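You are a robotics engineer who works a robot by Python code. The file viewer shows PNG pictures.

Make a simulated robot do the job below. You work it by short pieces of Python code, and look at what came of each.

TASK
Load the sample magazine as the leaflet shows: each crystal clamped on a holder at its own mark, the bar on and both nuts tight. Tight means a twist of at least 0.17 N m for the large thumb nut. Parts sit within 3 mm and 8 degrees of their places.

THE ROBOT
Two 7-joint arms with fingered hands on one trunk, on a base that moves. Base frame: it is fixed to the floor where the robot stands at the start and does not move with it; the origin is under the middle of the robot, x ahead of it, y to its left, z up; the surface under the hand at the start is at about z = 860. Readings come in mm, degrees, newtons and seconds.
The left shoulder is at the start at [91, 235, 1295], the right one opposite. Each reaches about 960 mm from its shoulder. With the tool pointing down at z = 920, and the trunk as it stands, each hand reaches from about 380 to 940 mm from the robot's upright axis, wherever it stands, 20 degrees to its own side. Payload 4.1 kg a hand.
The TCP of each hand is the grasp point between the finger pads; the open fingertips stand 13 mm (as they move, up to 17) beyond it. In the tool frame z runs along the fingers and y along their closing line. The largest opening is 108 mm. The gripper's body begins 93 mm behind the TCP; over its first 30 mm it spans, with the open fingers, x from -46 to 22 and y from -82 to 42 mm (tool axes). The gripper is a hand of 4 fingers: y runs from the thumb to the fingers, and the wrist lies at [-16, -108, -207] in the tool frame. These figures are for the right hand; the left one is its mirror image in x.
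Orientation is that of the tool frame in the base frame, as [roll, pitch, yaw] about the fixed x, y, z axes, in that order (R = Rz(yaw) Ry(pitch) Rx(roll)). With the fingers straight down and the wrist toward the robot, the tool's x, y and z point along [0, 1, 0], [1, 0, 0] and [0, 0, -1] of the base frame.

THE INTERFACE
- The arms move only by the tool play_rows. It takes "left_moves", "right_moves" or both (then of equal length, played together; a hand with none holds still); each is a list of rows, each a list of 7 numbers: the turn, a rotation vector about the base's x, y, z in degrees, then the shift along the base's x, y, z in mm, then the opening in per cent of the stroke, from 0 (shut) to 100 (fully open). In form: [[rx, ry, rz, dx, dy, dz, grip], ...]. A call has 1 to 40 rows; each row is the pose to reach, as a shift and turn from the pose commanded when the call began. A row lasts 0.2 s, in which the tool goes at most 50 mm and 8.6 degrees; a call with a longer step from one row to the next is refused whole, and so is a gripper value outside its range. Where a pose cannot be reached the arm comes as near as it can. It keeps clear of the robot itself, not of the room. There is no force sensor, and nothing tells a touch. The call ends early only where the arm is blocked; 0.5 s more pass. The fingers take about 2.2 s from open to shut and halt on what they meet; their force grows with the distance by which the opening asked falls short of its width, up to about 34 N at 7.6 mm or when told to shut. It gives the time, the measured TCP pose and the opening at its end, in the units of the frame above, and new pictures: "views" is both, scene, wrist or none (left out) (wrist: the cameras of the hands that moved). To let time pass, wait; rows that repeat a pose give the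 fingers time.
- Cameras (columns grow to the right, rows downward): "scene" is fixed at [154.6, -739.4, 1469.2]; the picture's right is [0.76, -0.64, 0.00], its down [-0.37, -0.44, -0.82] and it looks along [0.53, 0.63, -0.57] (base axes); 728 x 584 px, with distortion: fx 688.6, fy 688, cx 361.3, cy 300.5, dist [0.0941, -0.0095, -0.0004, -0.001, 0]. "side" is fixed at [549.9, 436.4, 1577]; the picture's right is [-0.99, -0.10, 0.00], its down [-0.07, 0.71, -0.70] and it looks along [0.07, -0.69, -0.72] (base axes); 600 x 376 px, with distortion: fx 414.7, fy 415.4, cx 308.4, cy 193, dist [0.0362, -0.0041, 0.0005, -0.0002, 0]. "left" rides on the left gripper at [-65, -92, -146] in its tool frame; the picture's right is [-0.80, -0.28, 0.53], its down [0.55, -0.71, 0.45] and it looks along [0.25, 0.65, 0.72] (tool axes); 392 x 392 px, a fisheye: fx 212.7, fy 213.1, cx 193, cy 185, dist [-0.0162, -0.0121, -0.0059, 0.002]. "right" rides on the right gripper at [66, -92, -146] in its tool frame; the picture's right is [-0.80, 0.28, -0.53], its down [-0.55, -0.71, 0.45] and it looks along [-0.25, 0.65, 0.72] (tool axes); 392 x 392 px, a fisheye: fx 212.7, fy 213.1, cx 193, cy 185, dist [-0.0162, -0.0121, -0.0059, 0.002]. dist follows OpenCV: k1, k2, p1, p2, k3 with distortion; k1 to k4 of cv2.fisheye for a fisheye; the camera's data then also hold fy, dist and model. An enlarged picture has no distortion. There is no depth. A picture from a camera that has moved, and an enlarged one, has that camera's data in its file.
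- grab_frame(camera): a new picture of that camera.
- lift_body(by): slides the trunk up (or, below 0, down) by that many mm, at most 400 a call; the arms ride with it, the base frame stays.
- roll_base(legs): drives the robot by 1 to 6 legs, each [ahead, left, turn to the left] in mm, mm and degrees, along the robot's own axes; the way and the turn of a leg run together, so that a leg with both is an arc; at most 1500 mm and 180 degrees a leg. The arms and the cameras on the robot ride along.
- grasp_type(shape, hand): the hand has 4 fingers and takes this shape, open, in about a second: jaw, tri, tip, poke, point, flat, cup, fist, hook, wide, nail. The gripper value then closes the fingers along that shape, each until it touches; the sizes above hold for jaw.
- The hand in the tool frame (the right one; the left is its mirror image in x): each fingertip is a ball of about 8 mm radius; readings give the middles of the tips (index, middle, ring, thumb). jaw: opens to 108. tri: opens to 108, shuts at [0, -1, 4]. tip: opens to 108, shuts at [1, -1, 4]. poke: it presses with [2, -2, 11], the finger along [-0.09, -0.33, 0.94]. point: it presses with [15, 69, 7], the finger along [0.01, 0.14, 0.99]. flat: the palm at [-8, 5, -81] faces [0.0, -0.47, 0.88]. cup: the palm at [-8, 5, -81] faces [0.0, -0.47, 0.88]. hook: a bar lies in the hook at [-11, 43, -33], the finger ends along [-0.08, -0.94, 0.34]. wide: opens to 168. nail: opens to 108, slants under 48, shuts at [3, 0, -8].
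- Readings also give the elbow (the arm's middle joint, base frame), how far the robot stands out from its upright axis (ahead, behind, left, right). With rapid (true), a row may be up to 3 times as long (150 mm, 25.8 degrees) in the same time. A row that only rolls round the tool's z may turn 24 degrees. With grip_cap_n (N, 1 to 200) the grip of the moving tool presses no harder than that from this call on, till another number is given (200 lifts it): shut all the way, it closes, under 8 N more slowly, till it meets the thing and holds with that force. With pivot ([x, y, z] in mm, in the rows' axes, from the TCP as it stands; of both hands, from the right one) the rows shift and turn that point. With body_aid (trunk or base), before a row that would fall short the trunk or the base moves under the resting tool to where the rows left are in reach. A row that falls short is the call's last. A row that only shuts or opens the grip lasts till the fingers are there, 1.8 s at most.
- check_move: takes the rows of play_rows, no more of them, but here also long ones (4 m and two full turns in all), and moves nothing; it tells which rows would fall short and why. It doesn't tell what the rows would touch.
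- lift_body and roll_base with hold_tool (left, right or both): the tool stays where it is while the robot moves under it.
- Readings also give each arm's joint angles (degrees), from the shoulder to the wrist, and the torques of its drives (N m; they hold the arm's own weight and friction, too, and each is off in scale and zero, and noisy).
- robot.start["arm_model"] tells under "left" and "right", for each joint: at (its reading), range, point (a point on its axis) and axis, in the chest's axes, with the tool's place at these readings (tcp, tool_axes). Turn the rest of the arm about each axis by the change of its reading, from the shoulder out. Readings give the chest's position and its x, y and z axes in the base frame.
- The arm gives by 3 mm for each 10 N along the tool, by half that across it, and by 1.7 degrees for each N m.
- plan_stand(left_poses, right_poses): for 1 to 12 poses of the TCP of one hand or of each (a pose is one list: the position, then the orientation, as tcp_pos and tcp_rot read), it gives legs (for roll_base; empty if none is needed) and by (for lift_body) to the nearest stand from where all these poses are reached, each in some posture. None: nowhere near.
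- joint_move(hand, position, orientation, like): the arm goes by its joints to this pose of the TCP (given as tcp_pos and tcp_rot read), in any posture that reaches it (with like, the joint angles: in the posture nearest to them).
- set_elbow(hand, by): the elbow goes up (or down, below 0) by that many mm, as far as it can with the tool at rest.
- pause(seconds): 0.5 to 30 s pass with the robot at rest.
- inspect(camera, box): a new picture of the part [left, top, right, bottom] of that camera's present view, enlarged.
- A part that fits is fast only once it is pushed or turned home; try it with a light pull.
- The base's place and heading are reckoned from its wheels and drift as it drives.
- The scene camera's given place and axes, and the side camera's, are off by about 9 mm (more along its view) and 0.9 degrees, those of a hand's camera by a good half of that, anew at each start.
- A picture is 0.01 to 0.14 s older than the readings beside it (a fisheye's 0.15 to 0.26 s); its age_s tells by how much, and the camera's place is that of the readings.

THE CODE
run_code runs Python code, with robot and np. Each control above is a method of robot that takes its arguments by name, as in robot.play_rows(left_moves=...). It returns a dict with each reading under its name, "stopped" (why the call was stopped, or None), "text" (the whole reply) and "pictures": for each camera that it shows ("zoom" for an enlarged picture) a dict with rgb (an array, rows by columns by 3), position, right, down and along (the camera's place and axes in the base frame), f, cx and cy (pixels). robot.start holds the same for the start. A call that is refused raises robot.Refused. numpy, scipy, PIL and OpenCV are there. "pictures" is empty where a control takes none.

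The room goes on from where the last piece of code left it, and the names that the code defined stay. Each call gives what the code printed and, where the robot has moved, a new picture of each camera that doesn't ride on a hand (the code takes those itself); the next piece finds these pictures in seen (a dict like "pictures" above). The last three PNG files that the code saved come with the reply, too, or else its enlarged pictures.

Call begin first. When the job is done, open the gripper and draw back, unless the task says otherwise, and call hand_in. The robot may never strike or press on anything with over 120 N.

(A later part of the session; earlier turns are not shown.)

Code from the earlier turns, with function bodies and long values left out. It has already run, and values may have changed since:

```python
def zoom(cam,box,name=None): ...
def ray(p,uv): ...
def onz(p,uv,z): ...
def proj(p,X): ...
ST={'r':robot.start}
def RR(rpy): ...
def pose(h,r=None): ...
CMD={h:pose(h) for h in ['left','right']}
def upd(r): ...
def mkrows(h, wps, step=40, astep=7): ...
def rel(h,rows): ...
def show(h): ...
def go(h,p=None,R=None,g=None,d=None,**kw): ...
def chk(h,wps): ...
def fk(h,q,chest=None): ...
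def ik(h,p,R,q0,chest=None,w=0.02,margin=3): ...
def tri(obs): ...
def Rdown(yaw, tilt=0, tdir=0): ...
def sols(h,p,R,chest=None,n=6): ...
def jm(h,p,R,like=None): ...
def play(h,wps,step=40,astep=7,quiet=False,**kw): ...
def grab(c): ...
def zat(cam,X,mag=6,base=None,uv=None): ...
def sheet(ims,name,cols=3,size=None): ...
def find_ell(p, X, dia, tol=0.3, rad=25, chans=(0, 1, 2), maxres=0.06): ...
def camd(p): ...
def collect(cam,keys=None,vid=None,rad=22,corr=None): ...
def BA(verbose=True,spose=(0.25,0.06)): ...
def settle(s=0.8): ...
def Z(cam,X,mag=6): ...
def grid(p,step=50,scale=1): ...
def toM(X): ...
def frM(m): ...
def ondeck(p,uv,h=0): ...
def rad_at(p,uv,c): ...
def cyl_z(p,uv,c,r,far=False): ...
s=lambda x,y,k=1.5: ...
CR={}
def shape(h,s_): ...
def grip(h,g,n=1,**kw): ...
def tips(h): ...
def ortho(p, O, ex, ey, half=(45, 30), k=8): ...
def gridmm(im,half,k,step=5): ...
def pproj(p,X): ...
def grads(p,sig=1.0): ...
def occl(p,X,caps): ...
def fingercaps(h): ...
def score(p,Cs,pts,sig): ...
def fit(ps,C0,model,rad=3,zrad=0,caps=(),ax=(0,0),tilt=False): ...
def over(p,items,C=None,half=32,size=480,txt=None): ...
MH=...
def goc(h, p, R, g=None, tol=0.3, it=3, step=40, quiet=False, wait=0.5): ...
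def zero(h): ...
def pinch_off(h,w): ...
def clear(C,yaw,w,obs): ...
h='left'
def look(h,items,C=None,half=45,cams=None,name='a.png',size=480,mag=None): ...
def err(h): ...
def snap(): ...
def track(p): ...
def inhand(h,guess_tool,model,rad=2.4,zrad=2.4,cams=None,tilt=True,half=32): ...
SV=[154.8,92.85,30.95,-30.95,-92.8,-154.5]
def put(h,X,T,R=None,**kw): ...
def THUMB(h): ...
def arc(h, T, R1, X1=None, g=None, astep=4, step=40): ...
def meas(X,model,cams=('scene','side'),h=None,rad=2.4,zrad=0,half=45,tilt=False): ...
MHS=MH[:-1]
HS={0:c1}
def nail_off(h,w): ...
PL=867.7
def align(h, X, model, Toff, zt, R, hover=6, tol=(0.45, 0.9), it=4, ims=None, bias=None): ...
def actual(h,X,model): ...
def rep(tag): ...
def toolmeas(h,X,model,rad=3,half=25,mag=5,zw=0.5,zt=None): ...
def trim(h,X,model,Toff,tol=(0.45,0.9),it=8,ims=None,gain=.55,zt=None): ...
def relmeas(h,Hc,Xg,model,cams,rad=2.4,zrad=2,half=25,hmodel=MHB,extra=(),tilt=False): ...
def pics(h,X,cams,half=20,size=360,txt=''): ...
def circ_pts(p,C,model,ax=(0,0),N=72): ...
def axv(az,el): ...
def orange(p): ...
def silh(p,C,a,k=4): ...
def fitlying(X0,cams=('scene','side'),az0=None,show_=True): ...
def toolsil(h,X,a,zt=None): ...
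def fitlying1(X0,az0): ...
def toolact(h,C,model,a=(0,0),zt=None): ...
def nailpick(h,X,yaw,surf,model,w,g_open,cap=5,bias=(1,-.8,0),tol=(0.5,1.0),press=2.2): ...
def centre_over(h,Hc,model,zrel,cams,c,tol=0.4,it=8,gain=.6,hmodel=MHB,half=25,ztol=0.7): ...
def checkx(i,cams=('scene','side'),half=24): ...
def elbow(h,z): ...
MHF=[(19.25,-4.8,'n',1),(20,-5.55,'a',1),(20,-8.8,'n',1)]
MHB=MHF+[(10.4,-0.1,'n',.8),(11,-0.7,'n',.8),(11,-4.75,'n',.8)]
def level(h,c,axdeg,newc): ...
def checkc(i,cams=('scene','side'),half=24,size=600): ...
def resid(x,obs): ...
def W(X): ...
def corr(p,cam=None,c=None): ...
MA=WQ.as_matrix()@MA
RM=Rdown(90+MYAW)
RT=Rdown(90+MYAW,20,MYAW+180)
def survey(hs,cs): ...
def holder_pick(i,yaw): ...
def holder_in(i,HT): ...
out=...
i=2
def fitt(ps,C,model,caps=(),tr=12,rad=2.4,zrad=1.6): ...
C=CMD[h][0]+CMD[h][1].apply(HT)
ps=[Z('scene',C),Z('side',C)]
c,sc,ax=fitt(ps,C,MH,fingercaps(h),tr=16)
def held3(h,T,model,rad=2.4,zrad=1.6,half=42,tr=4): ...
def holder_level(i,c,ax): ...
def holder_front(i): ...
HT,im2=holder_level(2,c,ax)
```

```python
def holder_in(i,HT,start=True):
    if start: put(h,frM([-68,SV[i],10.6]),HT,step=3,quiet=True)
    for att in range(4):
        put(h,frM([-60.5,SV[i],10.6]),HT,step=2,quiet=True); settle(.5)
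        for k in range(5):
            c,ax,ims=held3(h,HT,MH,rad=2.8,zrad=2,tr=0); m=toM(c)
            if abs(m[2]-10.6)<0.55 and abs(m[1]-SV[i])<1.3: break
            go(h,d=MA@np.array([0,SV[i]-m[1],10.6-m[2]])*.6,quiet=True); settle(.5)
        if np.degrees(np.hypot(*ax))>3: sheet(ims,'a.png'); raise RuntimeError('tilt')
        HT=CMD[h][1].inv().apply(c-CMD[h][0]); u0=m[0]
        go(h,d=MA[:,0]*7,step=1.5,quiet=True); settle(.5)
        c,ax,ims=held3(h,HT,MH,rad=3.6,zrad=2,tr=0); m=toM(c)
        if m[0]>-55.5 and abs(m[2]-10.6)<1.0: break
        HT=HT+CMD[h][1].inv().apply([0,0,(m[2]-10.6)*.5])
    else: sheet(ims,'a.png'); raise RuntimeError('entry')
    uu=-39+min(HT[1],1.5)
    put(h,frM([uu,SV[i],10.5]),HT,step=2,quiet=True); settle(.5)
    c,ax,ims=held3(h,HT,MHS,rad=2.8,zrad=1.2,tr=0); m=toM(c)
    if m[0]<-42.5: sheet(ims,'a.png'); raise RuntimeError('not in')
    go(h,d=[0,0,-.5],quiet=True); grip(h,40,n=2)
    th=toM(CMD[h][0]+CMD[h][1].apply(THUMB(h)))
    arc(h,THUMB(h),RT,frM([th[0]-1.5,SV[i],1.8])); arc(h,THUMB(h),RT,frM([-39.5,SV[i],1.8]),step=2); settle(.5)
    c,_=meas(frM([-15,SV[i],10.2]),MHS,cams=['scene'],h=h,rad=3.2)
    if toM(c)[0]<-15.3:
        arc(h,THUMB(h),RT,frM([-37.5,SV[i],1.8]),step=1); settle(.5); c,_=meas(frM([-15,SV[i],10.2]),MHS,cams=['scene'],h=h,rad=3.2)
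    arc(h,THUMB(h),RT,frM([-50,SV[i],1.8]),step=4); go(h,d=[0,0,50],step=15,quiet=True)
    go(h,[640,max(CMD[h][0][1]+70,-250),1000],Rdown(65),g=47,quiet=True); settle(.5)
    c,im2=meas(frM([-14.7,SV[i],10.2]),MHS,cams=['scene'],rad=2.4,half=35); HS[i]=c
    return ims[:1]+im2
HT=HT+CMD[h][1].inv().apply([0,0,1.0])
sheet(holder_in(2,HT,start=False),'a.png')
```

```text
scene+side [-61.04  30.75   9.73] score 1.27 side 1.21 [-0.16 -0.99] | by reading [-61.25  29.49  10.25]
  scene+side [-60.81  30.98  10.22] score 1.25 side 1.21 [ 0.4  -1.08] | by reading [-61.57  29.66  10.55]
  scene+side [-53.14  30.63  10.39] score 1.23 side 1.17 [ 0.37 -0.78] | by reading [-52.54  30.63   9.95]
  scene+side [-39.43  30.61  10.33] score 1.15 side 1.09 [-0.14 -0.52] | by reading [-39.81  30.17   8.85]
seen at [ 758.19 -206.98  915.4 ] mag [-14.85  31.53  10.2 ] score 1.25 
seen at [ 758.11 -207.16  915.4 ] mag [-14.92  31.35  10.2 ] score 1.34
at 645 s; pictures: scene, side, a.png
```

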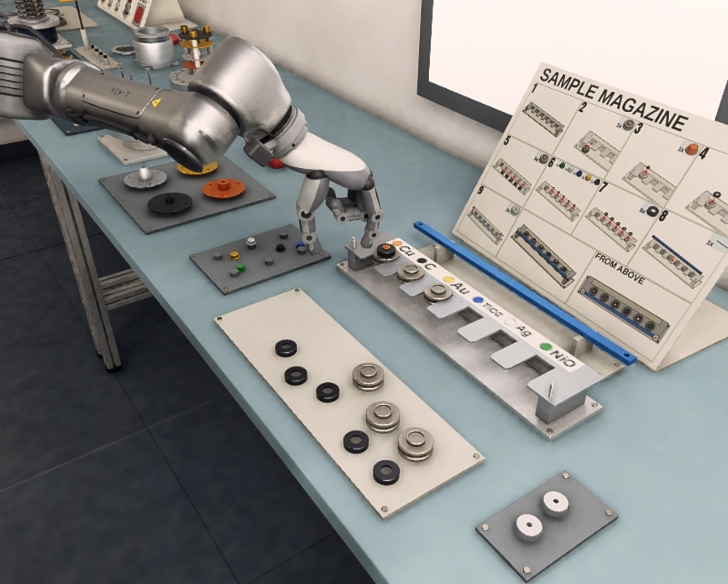

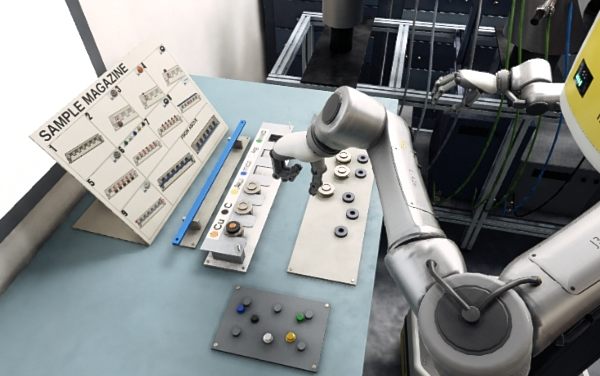

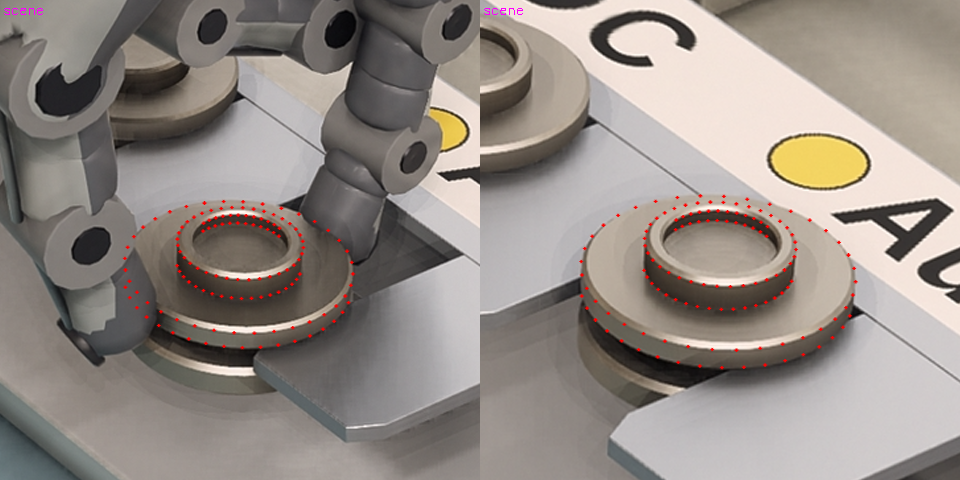

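```python
def holder_all(i,yw):
    global HT
    print('--- holder',i+1)
    ims=holder_pick(i,yw); HT,im2=holder_front(i); print(HT)
    return im2[:1]+holder_in(i,HT)
sheet(holder_all(3,44),'a.png')
```

```text
--- holder 4
elbow [441.0, 165.5, 1167.8] [61.8, 37.7, -77.9, 115.5, 37.8, -60.0, 52.9] None
hover off [-2.73 -2.4 ] 1.18
  trim 0 off in tool [-0.2 -0.3] score 0.99 read err [ 1.   -1.18 -1.1 ]
opening 35.7
  scene+side [-73.89 -31.39  11.55] score 1.44 side 1.53 [-3.07  0.68] | by reading [-76.23 -31.35   9.1 ]
  scene+side [-75.94 -30.22  11.64] score 1.48 side 1.57 [-0.24 -0.06] | by reading [-75.37 -29.9   10.33]
[ 1.09  2.11 -7.99]
  scene+side [-60.79 -31.88   9.9 ] score 1.46 side 1.54 [ 0.13 -0.46] | by reading [-59.78 -30.33  10.27]
  scene+side [-60.52 -30.5   10.48] score 1.44 side 1.55 [ 0.35 -0.32] | by reading [-60.83 -30.85   9.47]
  scene+side [-55.89 -30.33  11.18] score 1.44 side 1.50 [0.16 0.06] | by reading [-53.88 -31.17   9.83]
  scene+side [-60.4  -32.41  10.08] score 1.50 side 1.58 [ 0.51 -0.29] | by reading [-58.63 -31.91  10.32]
  scene+side [-60.35 -31.16  10.57] score 1.50 side 1.59 [ 0.53 -0.14] | by reading [-59.27 -30.68  10.42]
  scene+side [-54.38 -30.48  10.55] score 1.44 side 1.52 [ 0.24 -0.03] | by reading [-53.03 -30.47   9.08]
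  scene+side [-39.01 -30.31  10.61] score 1.38 side 1.42 [ 0.43 -0.59] | by reading [-38.34 -31.31  11.38]
seen at [ 751.11 -268.66  915.4 ] mag [-14.91 -30.55  10.2 ] score 1.26 
seen at [ 751.07 -269.    915.4 ] mag [-14.91 -30.89  10.2 ] score 1.35
at 692 s; pictures: scene, side, a.png
```

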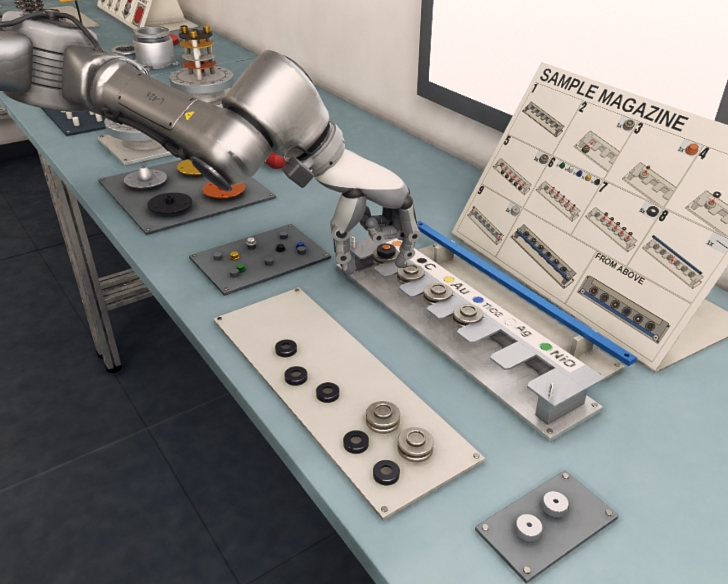

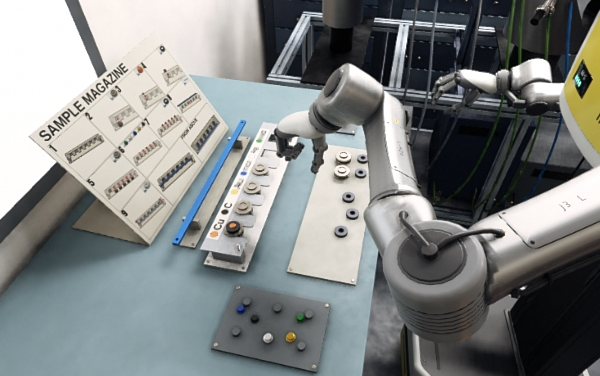

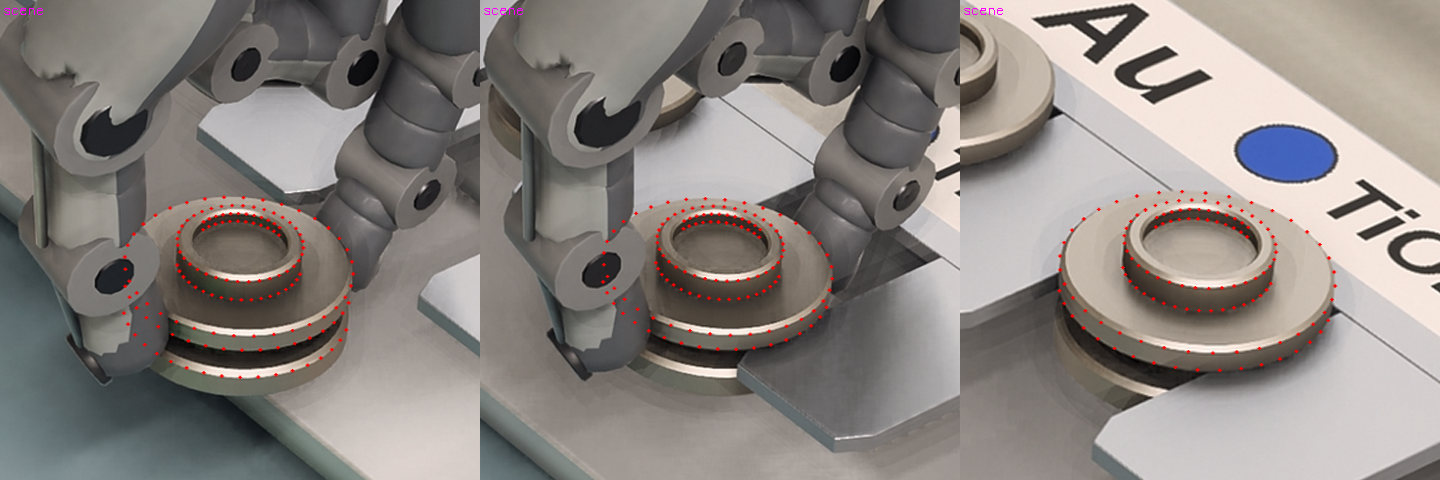

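```python
sheet(holder_all(4,52),'a.png')
```

```text
--- holder 5
elbow [466.7, 104.0, 1175.6] [66.9, 29.0, -85.0, 115.7, 30.3, -68.6, 72.8] None
hover off [-2.44 -1.25] 1.18
  trim 0 off in tool [-1.71  0.25] score 0.98 read err [-0.49  1.52  1.29]
  trim 1 off in tool [ 1.34 -0.92] score 1.03 read err [-0.41 -0.16 -0.61]
  trim 2 off in tool [-0.57  1.29] score 1.05 read err [ 0.03  1.25 -0.41]
opening 33.8
  scene+side [-75.53 -92.85  14.39] score 1.51 side 1.64 [-1.    0.54] | by reading [-75.65 -91.07  11.7 ]
[ 0.75  0.47 -9.79]
  scene+side [-60.63 -93.47   8.67] score 1.50 side 1.58 [-0.44  0.52] | by reading [-60.59 -92.88   9.69]
  scene+side [-59.78 -92.91  10.08] score 1.51 side 1.59 [-0.48  0.6 ] | by reading [-59.85 -93.19  10.89]
  scene+side [-52.52 -92.67  10.53] score 1.45 side 1.54 [-0.25 -0.21] | by reading [-51.56 -93.04   9.21]
  scene+side [-37.32 -92.37  10.66] score 1.45 side 1.54 [0.07 0.  ] | by reading [-36.86 -91.37  10.41]
seen at [ 744.05 -330.83  915.4 ] mag [-14.87 -93.12  10.2 ] score 1.28 
seen at [ 744.03 -330.9   915.4 ] mag [-14.88 -93.19  10.2 ] score 1.39
at 731 s; pictures: scene, side, a.png
```

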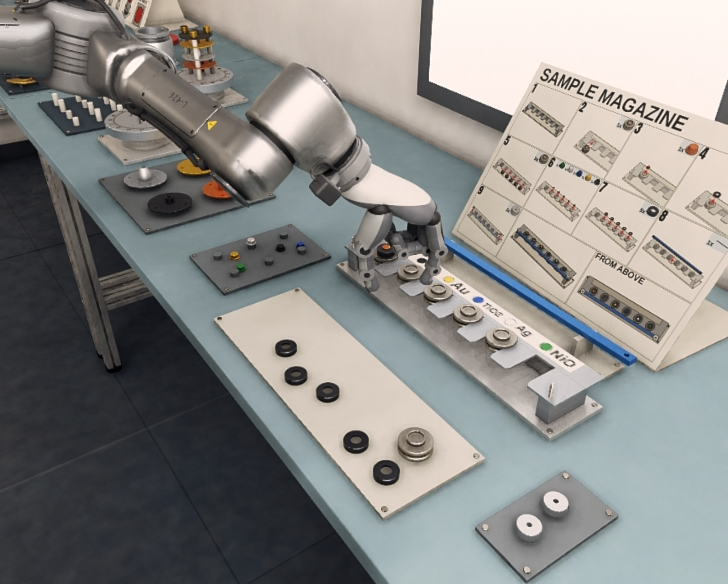

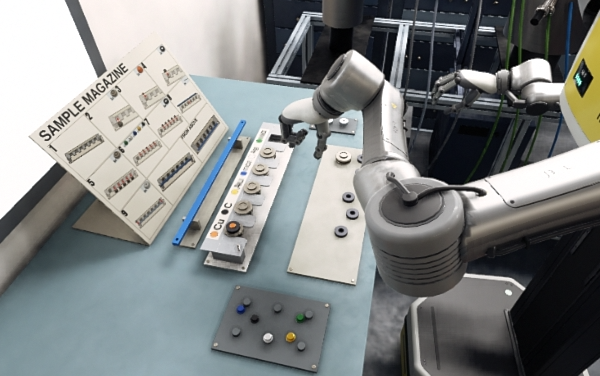

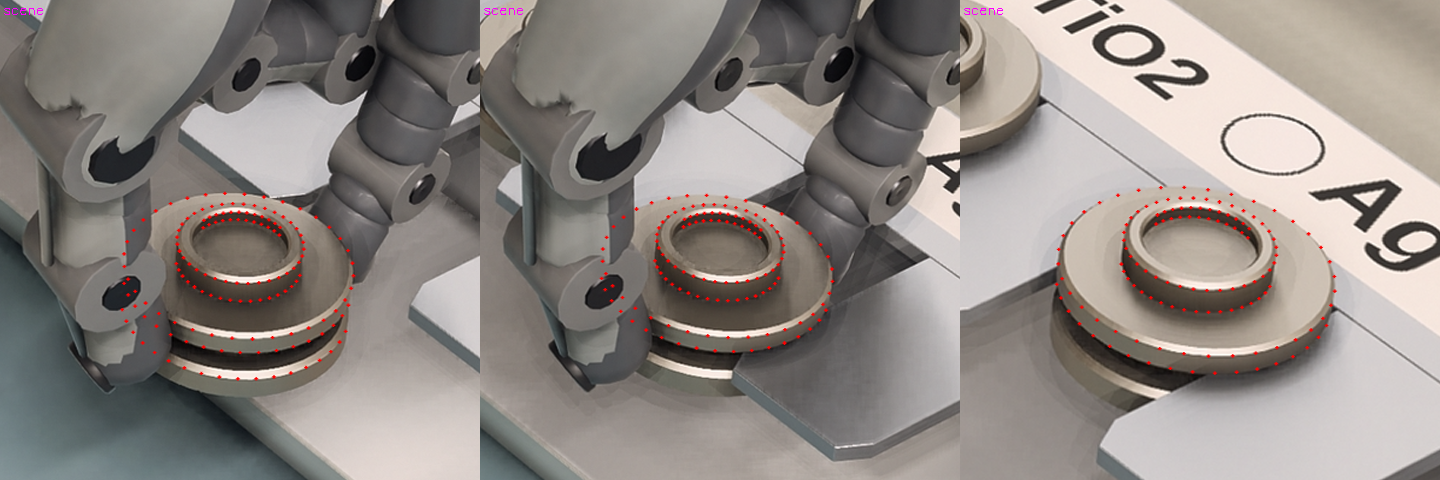

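```python
sheet(holder_all(5,54),'a.png')
```

```text
--- holder 6
hover off [-0.52 -0.66] 1.28
  trim 0 off in tool [-0.57 -1.77] score 1.06 read err [ 0.   -0.35  0.17]
opening 33.5
  scene+side [ -76.25 -156.04   12.46] score 1.60 side 1.69 [-3.22 -1.11] | by reading [ -75.27 -154.44    9.6 ]
  scene+side [ -76.1  -154.98   10.9 ] score 1.45 side 1.62 [1.02 0.74] | by reading [ -76.7  -154.95   10.78]
[-1.23 -0.37 -8.14]
  scene+side [ -60.68 -154.03   10.41] score 1.50 side 1.61 [1.31 0.31] | by reading [ -59.28 -155.55   10.08]
  scene+side [ -52.94 -153.23   10.34] score 1.47 side 1.55 [ 0.72 -0.39] | by reading [ -51.76 -153.8    10.88]
  scene+side [ -39.11 -154.24   10.22] score 1.47 side 1.55 [ 0.48 -0.4 ] | by reading [ -38.88 -154.64    9.38]
seen at [ 737.67 -392.06  915.4 ] mag [ -14.27 -154.68   10.2 ] score 1.20 
seen at [ 737.04 -392.35  915.4 ] mag [ -14.87 -155.05   10.2 ] score 1.41
at 768 s; pictures: scene, side, a.png
```

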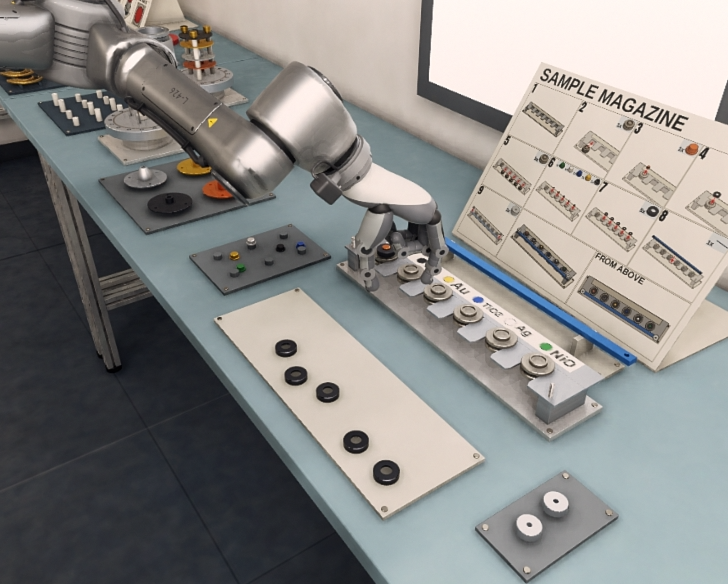

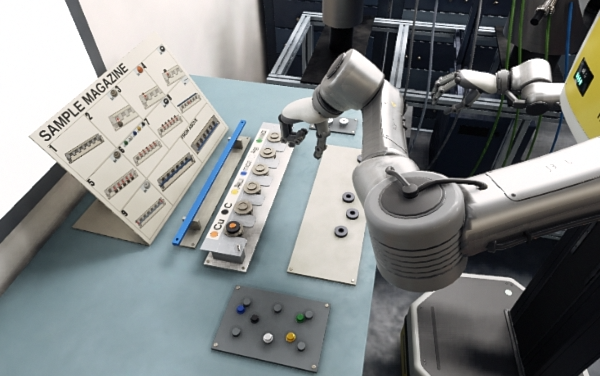

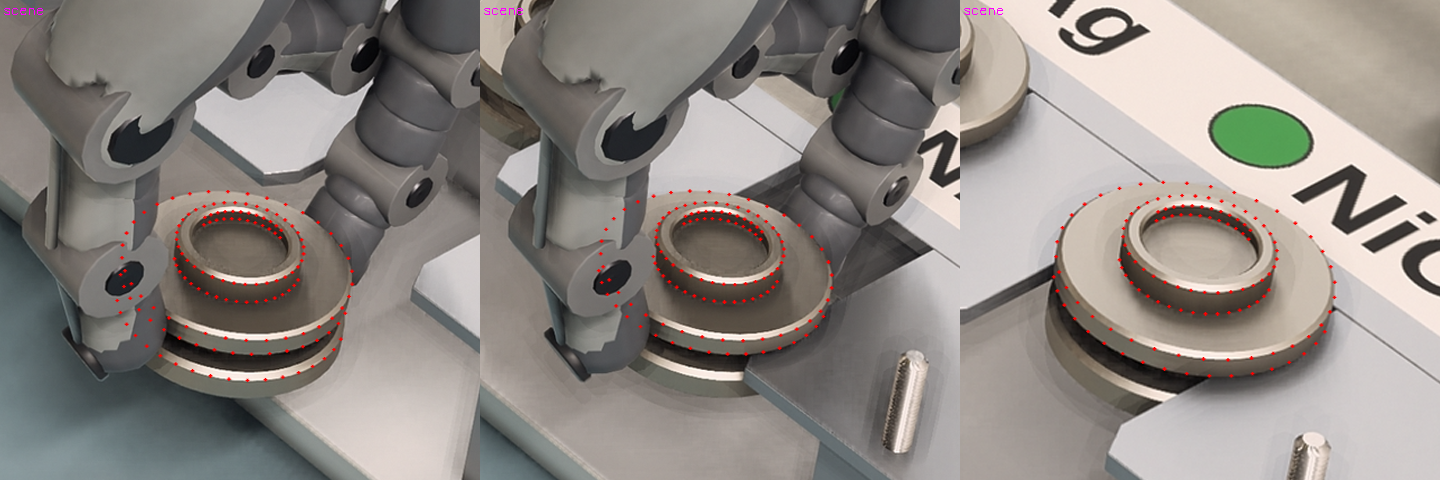

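```python
go(h,[560,0,1080],Rdown(70),quiet=True); go(h,[480,250,1100],Rdown(90),quiet=True); shape(h,'nail'); grip(h,24); settle(.5); print(ST['r']['left_elbow'])
for i in range(6): HS[i],_=meas(HS[i],MHB if i else MHF,rad=1.2,zrad=.4)
MX=[(6,-0.25,'f',1),(5.45,0.25,'n',.5),(6,-0.35,'n',.4),(6,-5.3,'n',.3),(7.5,-5.3,'n',.4),(8,-5.8,'n',.5),(8,-7.2,'n',1)]
ims=[]
for k in ['C','Au','Ti','Ag','NiO']:
    print(k,CR[k],end=' '); c,im=meas(CR[k],MX,rad=1.6,zrad=.8,half=14); CR[k]=c; ims+=im
sheet(ims,'a.png',cols=4,size=360)
CR['pegCu']=W([655.85,66.82,875.6]); CR['pegAg']=W([662.36,126.21,875.6])
def nclear(k,yaw,gone=()):
    d=np.array([np.sin(np.radians(yaw)),-np.cos(np.radians(yaw))]); out=99
    for o,X in CR.items():
        if o==k or o in gone or o=='Cu' or o=='peg'+k=='pegAg': continue
        top=X[2]-PL; r=7 if 'peg' in o else 6.5
        L=62 if top>10 else 36
        for s_ in np.r_[np.arange(12,L,2),-np.arange(12,L,2)]:
            out=min(out,np.linalg.norm(CR[k][:2]+s_*d-X[:2])-r-(8 if abs(s_)<40 else 10))
    return out
gone=[]
for k in ['C','Ag','Au','Ti','NiO']:
    print(k,[(y,round(float(nclear(k,y,gone)),1)) for y in range(0,141,10)]); gone.append(k)
```

```text
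[79.5, 372.4, 1445.9]
seen at [772.25 -84.95 915.54] mag [-14.72 154.37  10.34] score 1.30 
seen at [ 765.47 -145.57  915.47] mag [-14.58  93.37  10.27] score 1.40 
seen at [ 758.4  -206.86  915.27] mag [-14.66  31.67  10.07] score 1.42 
seen at [ 751.4  -268.73  915.25] mag [-14.61 -30.59  10.05] score 1.44 
seen at [ 744.46 -330.58  915.17] mag [-14.49 -92.83   9.97] score 1.45 
seen at [ 737.45 -392.09  915.19] mag [ -14.49 -154.74    9.99] score 1.48 
C [696.78  87.33 875.12] seen at [696.93  87.25 875.48] mag [-109.07  316.92  -29.72] score 1.33 
Au [626.69 114.78 875.27] seen at [626.52 114.85 875.66] mag [-182.15  336.37  -29.54] score 1.48 
Ti [726.29  71.56 875.41] seen at [726.32  71.63 875.2 ] mag [-78.1  304.74 -30.  ] score 0.98 
Ag [665.07 123.51 883.62] seen at [664.98 123.49 883.68] mag [-144.92  349.31  -21.52] score 1.43 
NiO [614.37  77.74 875.43] seen at [614.53  78.17 875.36] mag [-189.91  298.56  -29.84] score 1.03 
C [(0, 5.6), (10, 0.1), (20, -5.8), (30, -11.4), (40, -15.3), (50, -9.3), (60, -13.1), (70, -9.8), (80, -4.2), (90, 1.1), (100, 3.0), (110, -1.7), (120, -4.0), (130, -7.4), (140, -8.5)]
Ag [(0, 11.2), (10, 13.8), (20, 18.0), (30, 23.1), (40, 20.5), (50, 16.8), (60, 12.2), (70, 6.8), (80, 0.9), (90, -4.8), (100, -8.8), (110, -7.3), (120, -2.2), (130, 3.6), (140, 9.4)]
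Au [(0, -2.2), (10, 2.8), (20, -0.8), (30, -4.7), (40, -9.0), (50, -13.5), (60, -12.0), (70, -7.6), (80, -3.4), (90, -5.2), (100, -9.2), (110, -7.8), (120, -2.6), (130, 3.2), (140, 0.0)]
Ti [(0, -6.2), (10, -3.8), (20, -1.7), (30, 0.3), (40, 2.3), (50, 4.2), (60, 5.5), (70, 3.7), (80, 1.8), (90, -0.2), (100, -2.3), (110, -4.4), (120, -6.9), (130, -9.6), (140, -12.4)]
NiO [(0, 1.3), (10, 3.2), (20, 5.1), (30, 5.0), (40, 3.1), (50, 1.2), (60, -0.9), (70, -3.0), (80, -5.3), (90, -7.8), (100, -10.6), (110, -13.3), (120, -13.1), (130, -10.5), (140, -7.7)]
at 776 s; pictures: scene, side, a.png
```

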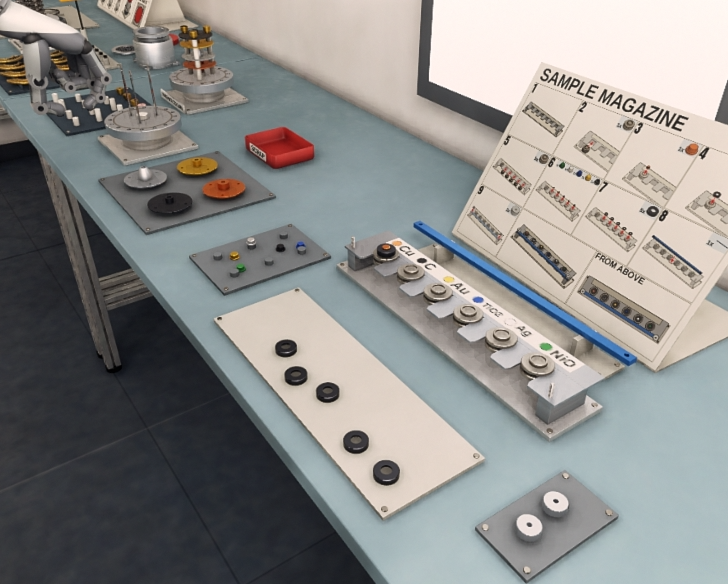

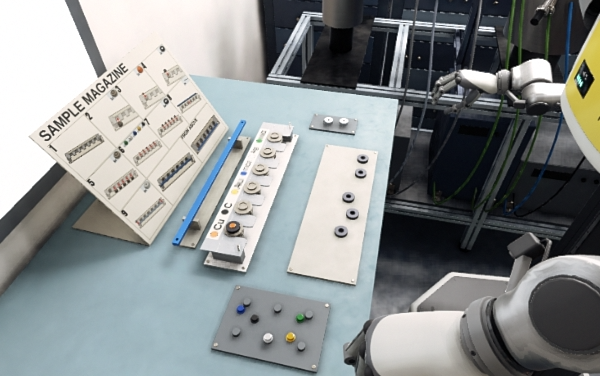

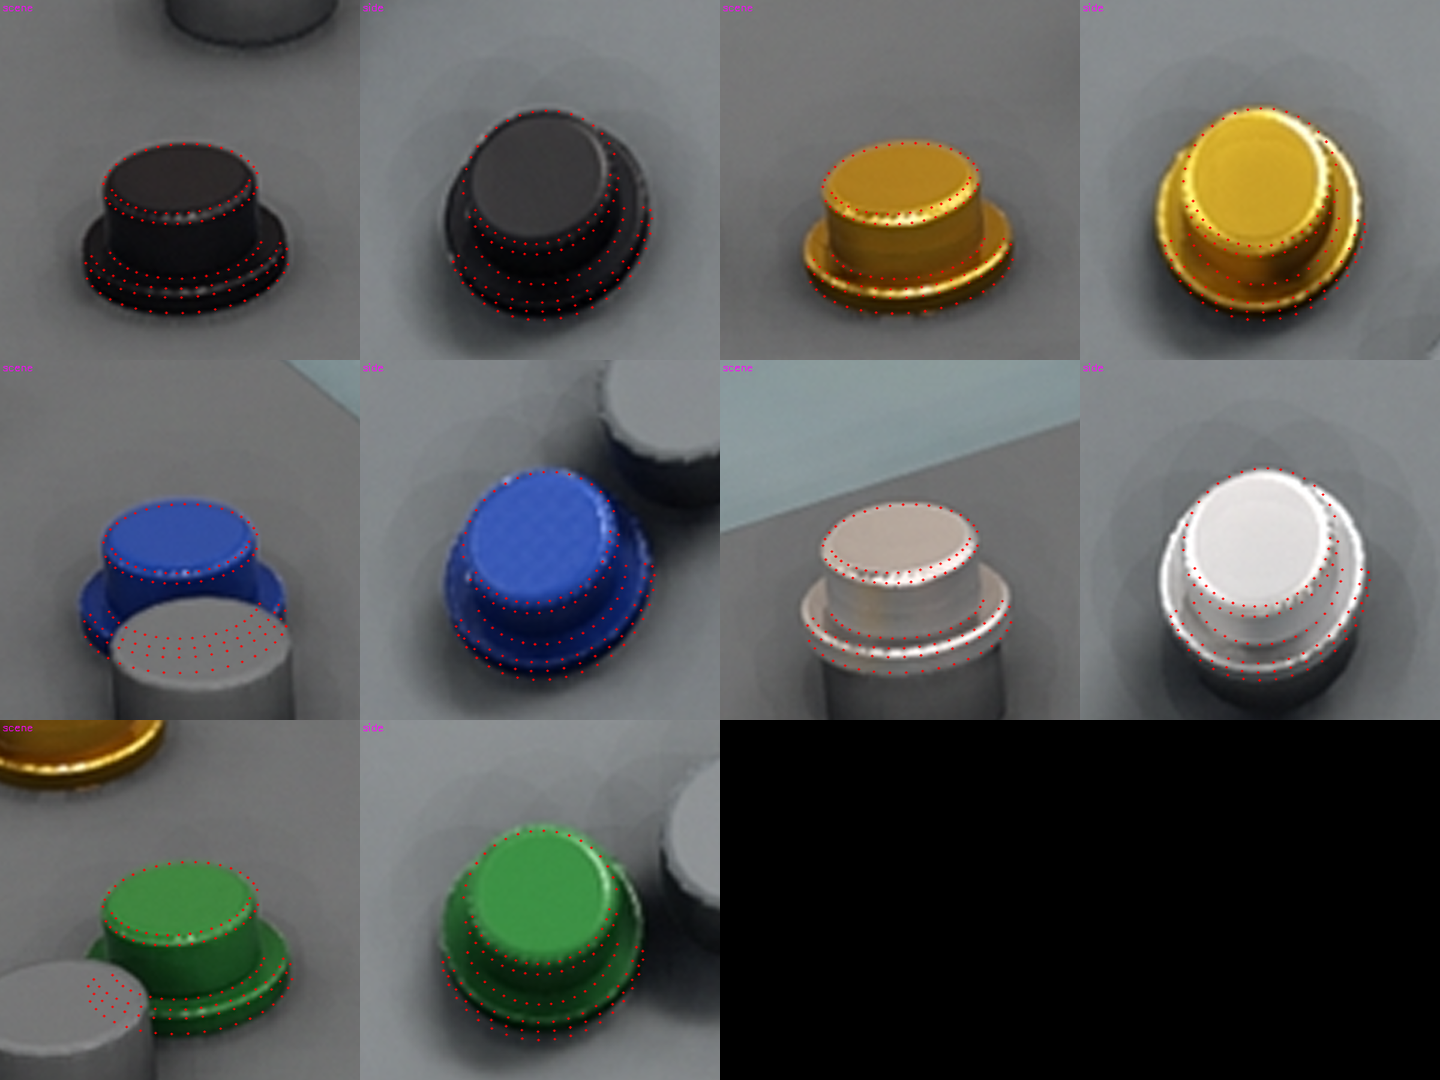

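```python
def nailpick(h,X,yaw,surf,model,w,g_open,cap=5,bias=(0.7,-.3,0),tol=(0.5,1.6),press=2.2,ytol=2.8,wait=4):
    R=Rdown(yaw); No=nail_off(h,w); ims=[]
    Pg=np.r_[X[:2],surf]-R.apply(No)+bias
    go(h,Pg+[0,0,14],R,step=15,g=g_open,quiet=True); trim(h,X,model,No,tol=(1.2,2),it=3)
    Pg[:2]=CMD[h][0][:2]; go(h,Pg+[0,0,1.5],step=3,quiet=True)
    for k in range(4):
        ok=trim(h,X,model,No,tol=tol,it=5)
        go(h,d=[0,0,-1.5-press],step=1,quiet=True)
        T,c,sc,im=toolmeas(h,X,model,zt=surf-.9); print(' down: off',T[:2]-No[:2],'read err',err(h))
        if abs(T[0]-No[0])<tol[0]+.3 and abs(T[1]-No[1])<ytol: break
        if k==3: print('not centred'); return [im],False
        go(h,d=np.array([0,0,1.5+press])+R.apply([T[0]-No[0],T[1]-No[1],0])*.3,step=1.5,quiet=True)
    ims.append(im)
    r=grip(h,0,grip_cap_n=cap); r=settle(.5); o0=r[h+'_opening']
    go(h,d=[0,0,press+5],step=8,quiet=True); r=settle(.6); o1=r[h+'_opening']
    ims+=pics(h,X+[0,0,4],[h,'scene'],half=w/2+14,size=480,txt='lifted')
    r=settle(wait); o2=r[h+'_opening']; print(' opening',o0,o1,o2,r[h+'_fingertips'][0],r[h+'_fingertips'][3])
    ims+=pics(h,X+[0,0,4],[h,'scene'],half=w/2+14,size=480,txt='later')
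    return ims,o2>w-8
go(h,[640,120,1000],Rdown(98),quiet=True); elbow(h,1190)
X=CR['C']; go(h,[X[0],X[1],930],quiet=True)
ims,ok=nailpick(h,X,98,PL,MX,12,23); print(ok)
sheet(ims,'a.png')
```

```text
elbow [280.8, 352.5, 1200.0] [37.8, 69.6, -48.9, 122.3, 37.8, -72.8, 71.3] None
  trim 0 off in tool [ 3.61 -3.26] score 1.38 read err [ 2.35 -0.13 -1.3 ]
  trim 1 off in tool [-0.33 -0.22] score 1.22 read err [ 0.7  -0.05 -1.3 ]
  trim 0 off in tool [-0.74 -2.66] score 1.08 read err [0.7  0.35 0.2 ]
  trim 1 off in tool [-0.83  4.58] score 1.21 read err [-0.61  1.06 -1.2 ]
  trim 2 off in tool [ 0.67 -1.16] score 1.02 read err [ 0.44 -0.54 -0.7 ]
  trim 3 off in tool [-0.58 -1.03] score 1.14 read err [ 1.12  0.78 -0.4 ]
  trim 4 off in tool [-0.62 -1.54] score 1.05 read err [1.04 0.78 0.5 ]
 down: off [-0.77 -2.58] read err [1.44 1.38 2.5 ]
 opening 10.4 9.0 9.0 [-2.8, 11.9, -8.3] [-1.0, -13.2, -8.9]
True
at 799 s; pictures: scene, side, a.png
```

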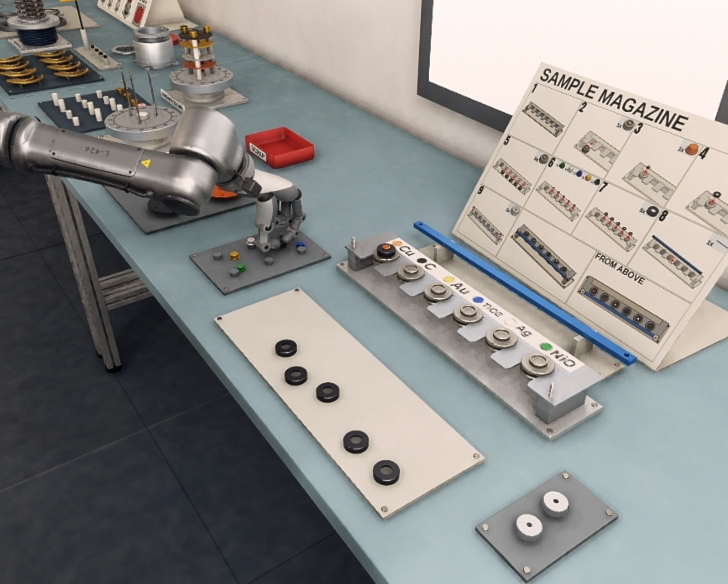

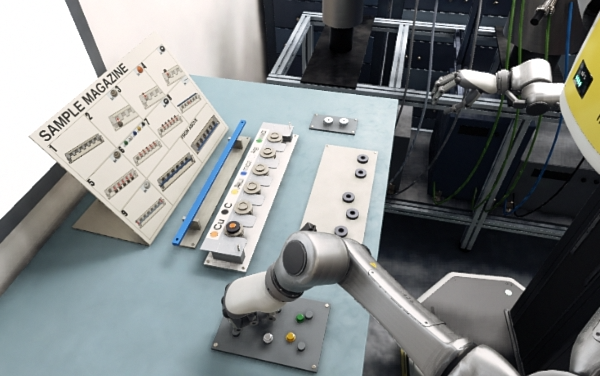

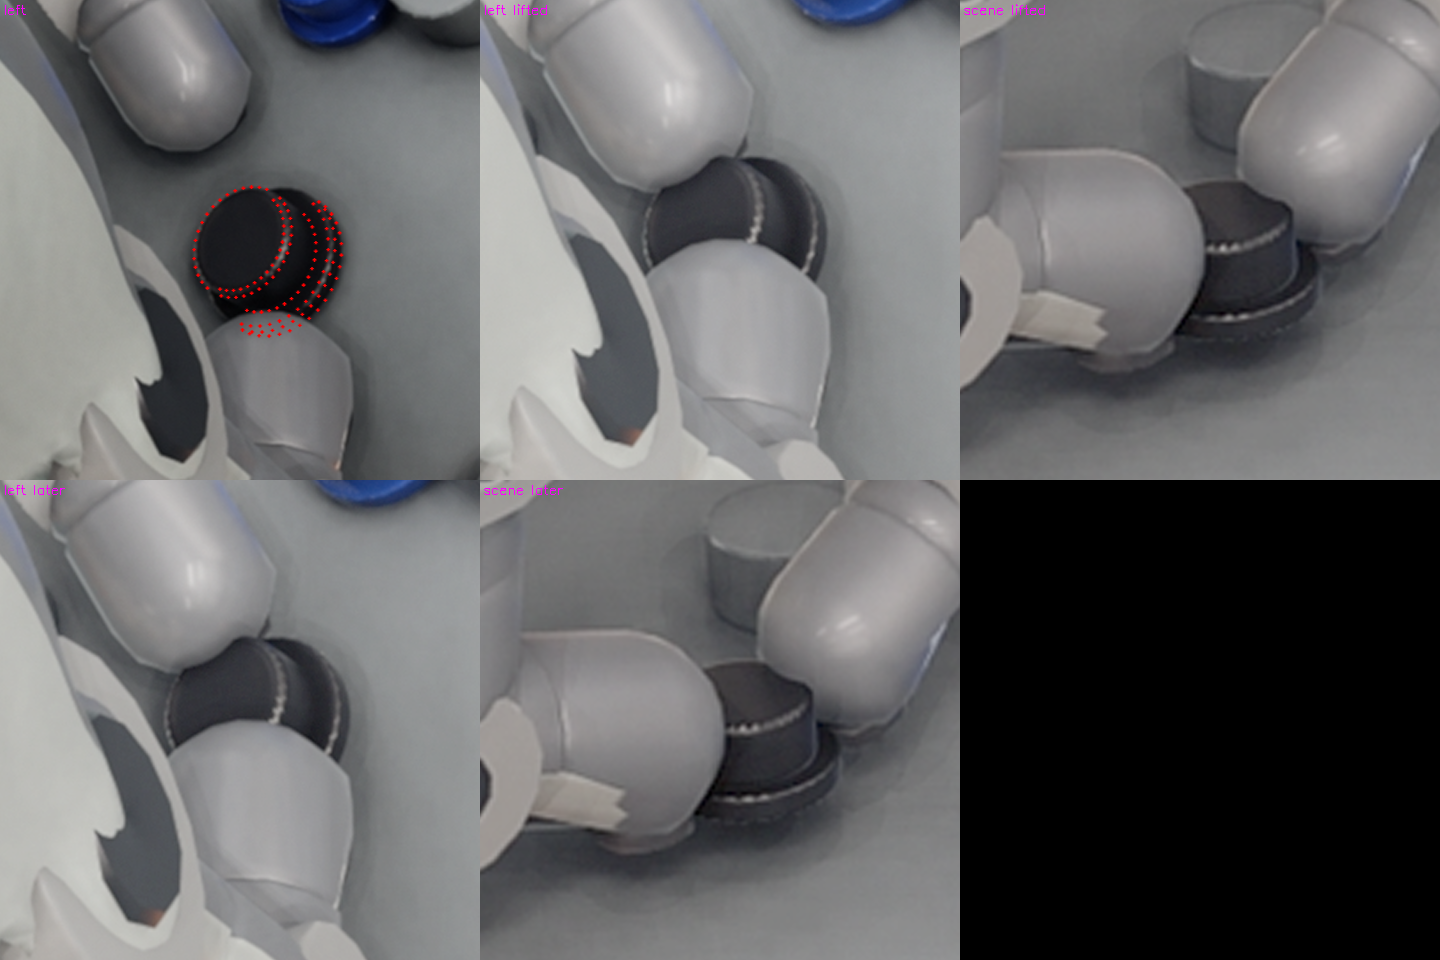

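```python
def carry(i,T,zrel,yaw,zlow=894,ztr=931,via=True):
    R=Rdown(yaw); Hc=HS[i]; Ph=Hc+[0,0,zrel]-R.apply(T); P0,R0=CMD[h]
    w=[(np.r_[P0[:2],zlow],R0,0,8)]
    if via: w.append((np.r_[frM([-115,215,0])[:2],zlow+2],R,0,15))
    w+=[(np.r_[frM([-115,SV[i]+8,0])[:2],zlow+2],R,0,18),(np.r_[frM([-95,SV[i],0])[:2],ztr],R,0,12),(np.r_[Ph[:2],ztr],R,0,12),(Ph,R,0,3)]
    play(h,w,astep=3.5,quiet=True); settle(.5)
def centre_over(h,Hc,model,zrel,cams,c,tol=0.4,it=10,gain=.55,hmodel=MHB,half=25,ztol=0.9):
    ims=None
    for i in range(it+1):
        e=(Hc+[0,0,zrel])-c
        if i and np.hypot(*e[:2])<tol and abs(e[2])<ztol: return c,ims,True
        if i==it: break
        d=e*[gain,gain,.85 if i==0 else gain]
        if abs(e[2])<ztol*.6: d[2]=0
        go(h,d=d,step=1.2,quiet=True); settle(.5)
        c,ims=relmeas(h,Hc,c+d,model,cams,rad=3.2,zrad=1.6,hmodel=hmodel,half=half)
    return c,ims,False
TX=np.array([-2.0,0,-8.3])
carry(1,TX,11.5,68); Hc=HS[1]
c,ims=relmeas(h,Hc,Hc+[0,0,11.5],MX,['scene','left','side'],rad=3.6,zrad=2)
sheet(ims,'a.png')
```

```text
cam shift [-1.16 -0.75] 1.12  rel [ 2.01 -1.9  11.74] score 1.04 open 9.5 t 807.3
at 807 s; pictures: scene, side, a.png
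```

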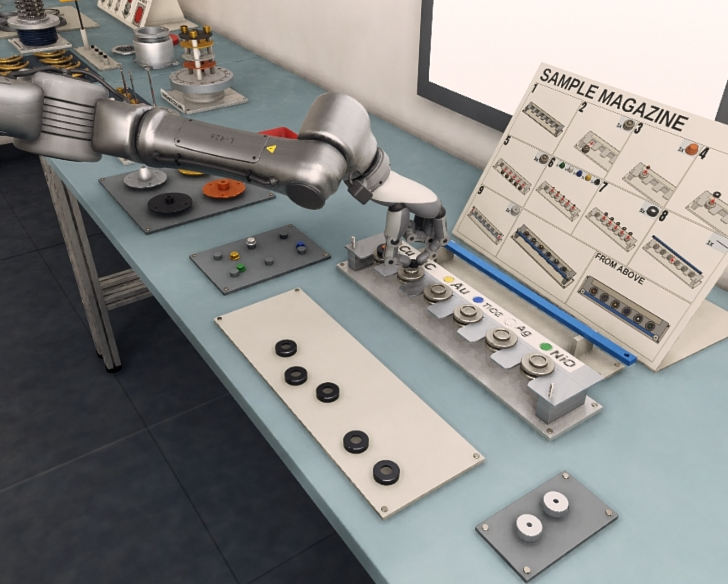

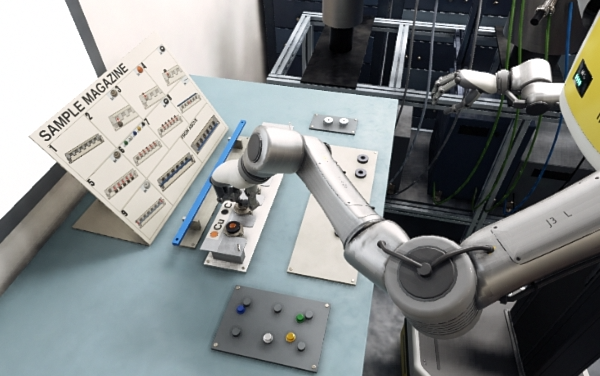

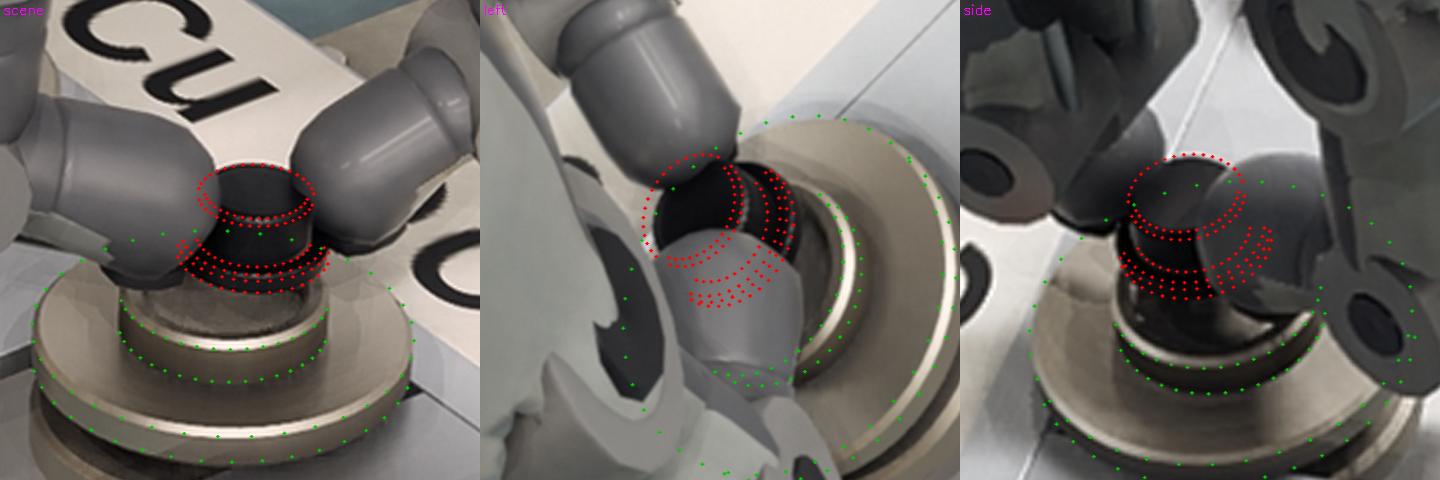

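```python
go(h,d=(Hc+[0,0,9]-c)*[.8,.8,.9],step=1.2,quiet=True); settle(.5)
def rel_each(h,Hc,zrel,model,cams=('scene','left','side'),hmodel=MHB,half=20,size=640,rad=3.2,gam=.6):
    caps=fingercaps(h); ims=[]; ps=[]
    for cn in cams:
        p=Z(cn,Hc+[0,0,3],6 if cn in('scene','side') else 5.5)
        ch,sh=fit([p],Hc,hmodel,rad=3 if cn==h else .8,caps=caps); p['position']=p['position']+(Hc-ch); ps.append(p)
        c,sc=fit([p],Hc+[0,0,zrel],model,rad=rad,caps=caps); print('  ',cn,'holder shift',(Hc-ch)[:2],'%.2f'%sh,'rel',(c-Hc)[:2],'%.2f'%sc)
        q=dict(p); q['rgb']=(255*(p['rgb']/255.)**gam).astype(np.uint8)
        ims.append(over(q,[(c,model),(Hc,hmodel)],C=Hc+[0,0,3],half=half,size=size,txt=cn))
    return ps,ims
ps,ims=rel_each(h,Hc,9,MX); print(err(h))
sheet(ims,'a.png')
```

```text
scene holder shift [ 0.03 -0.13] 1.38 rel [-3.33 -4.17] 0.80
   left holder shift [1.03 0.22] 1.23 rel [-3.55 -3.12] 0.92
   side holder shift [0.12 0.13] 1.17 rel [2.2  1.84] 1.18
[ 3.09  0.8  -0.31]
at 810 s; pictures: scene, side, a.png
```

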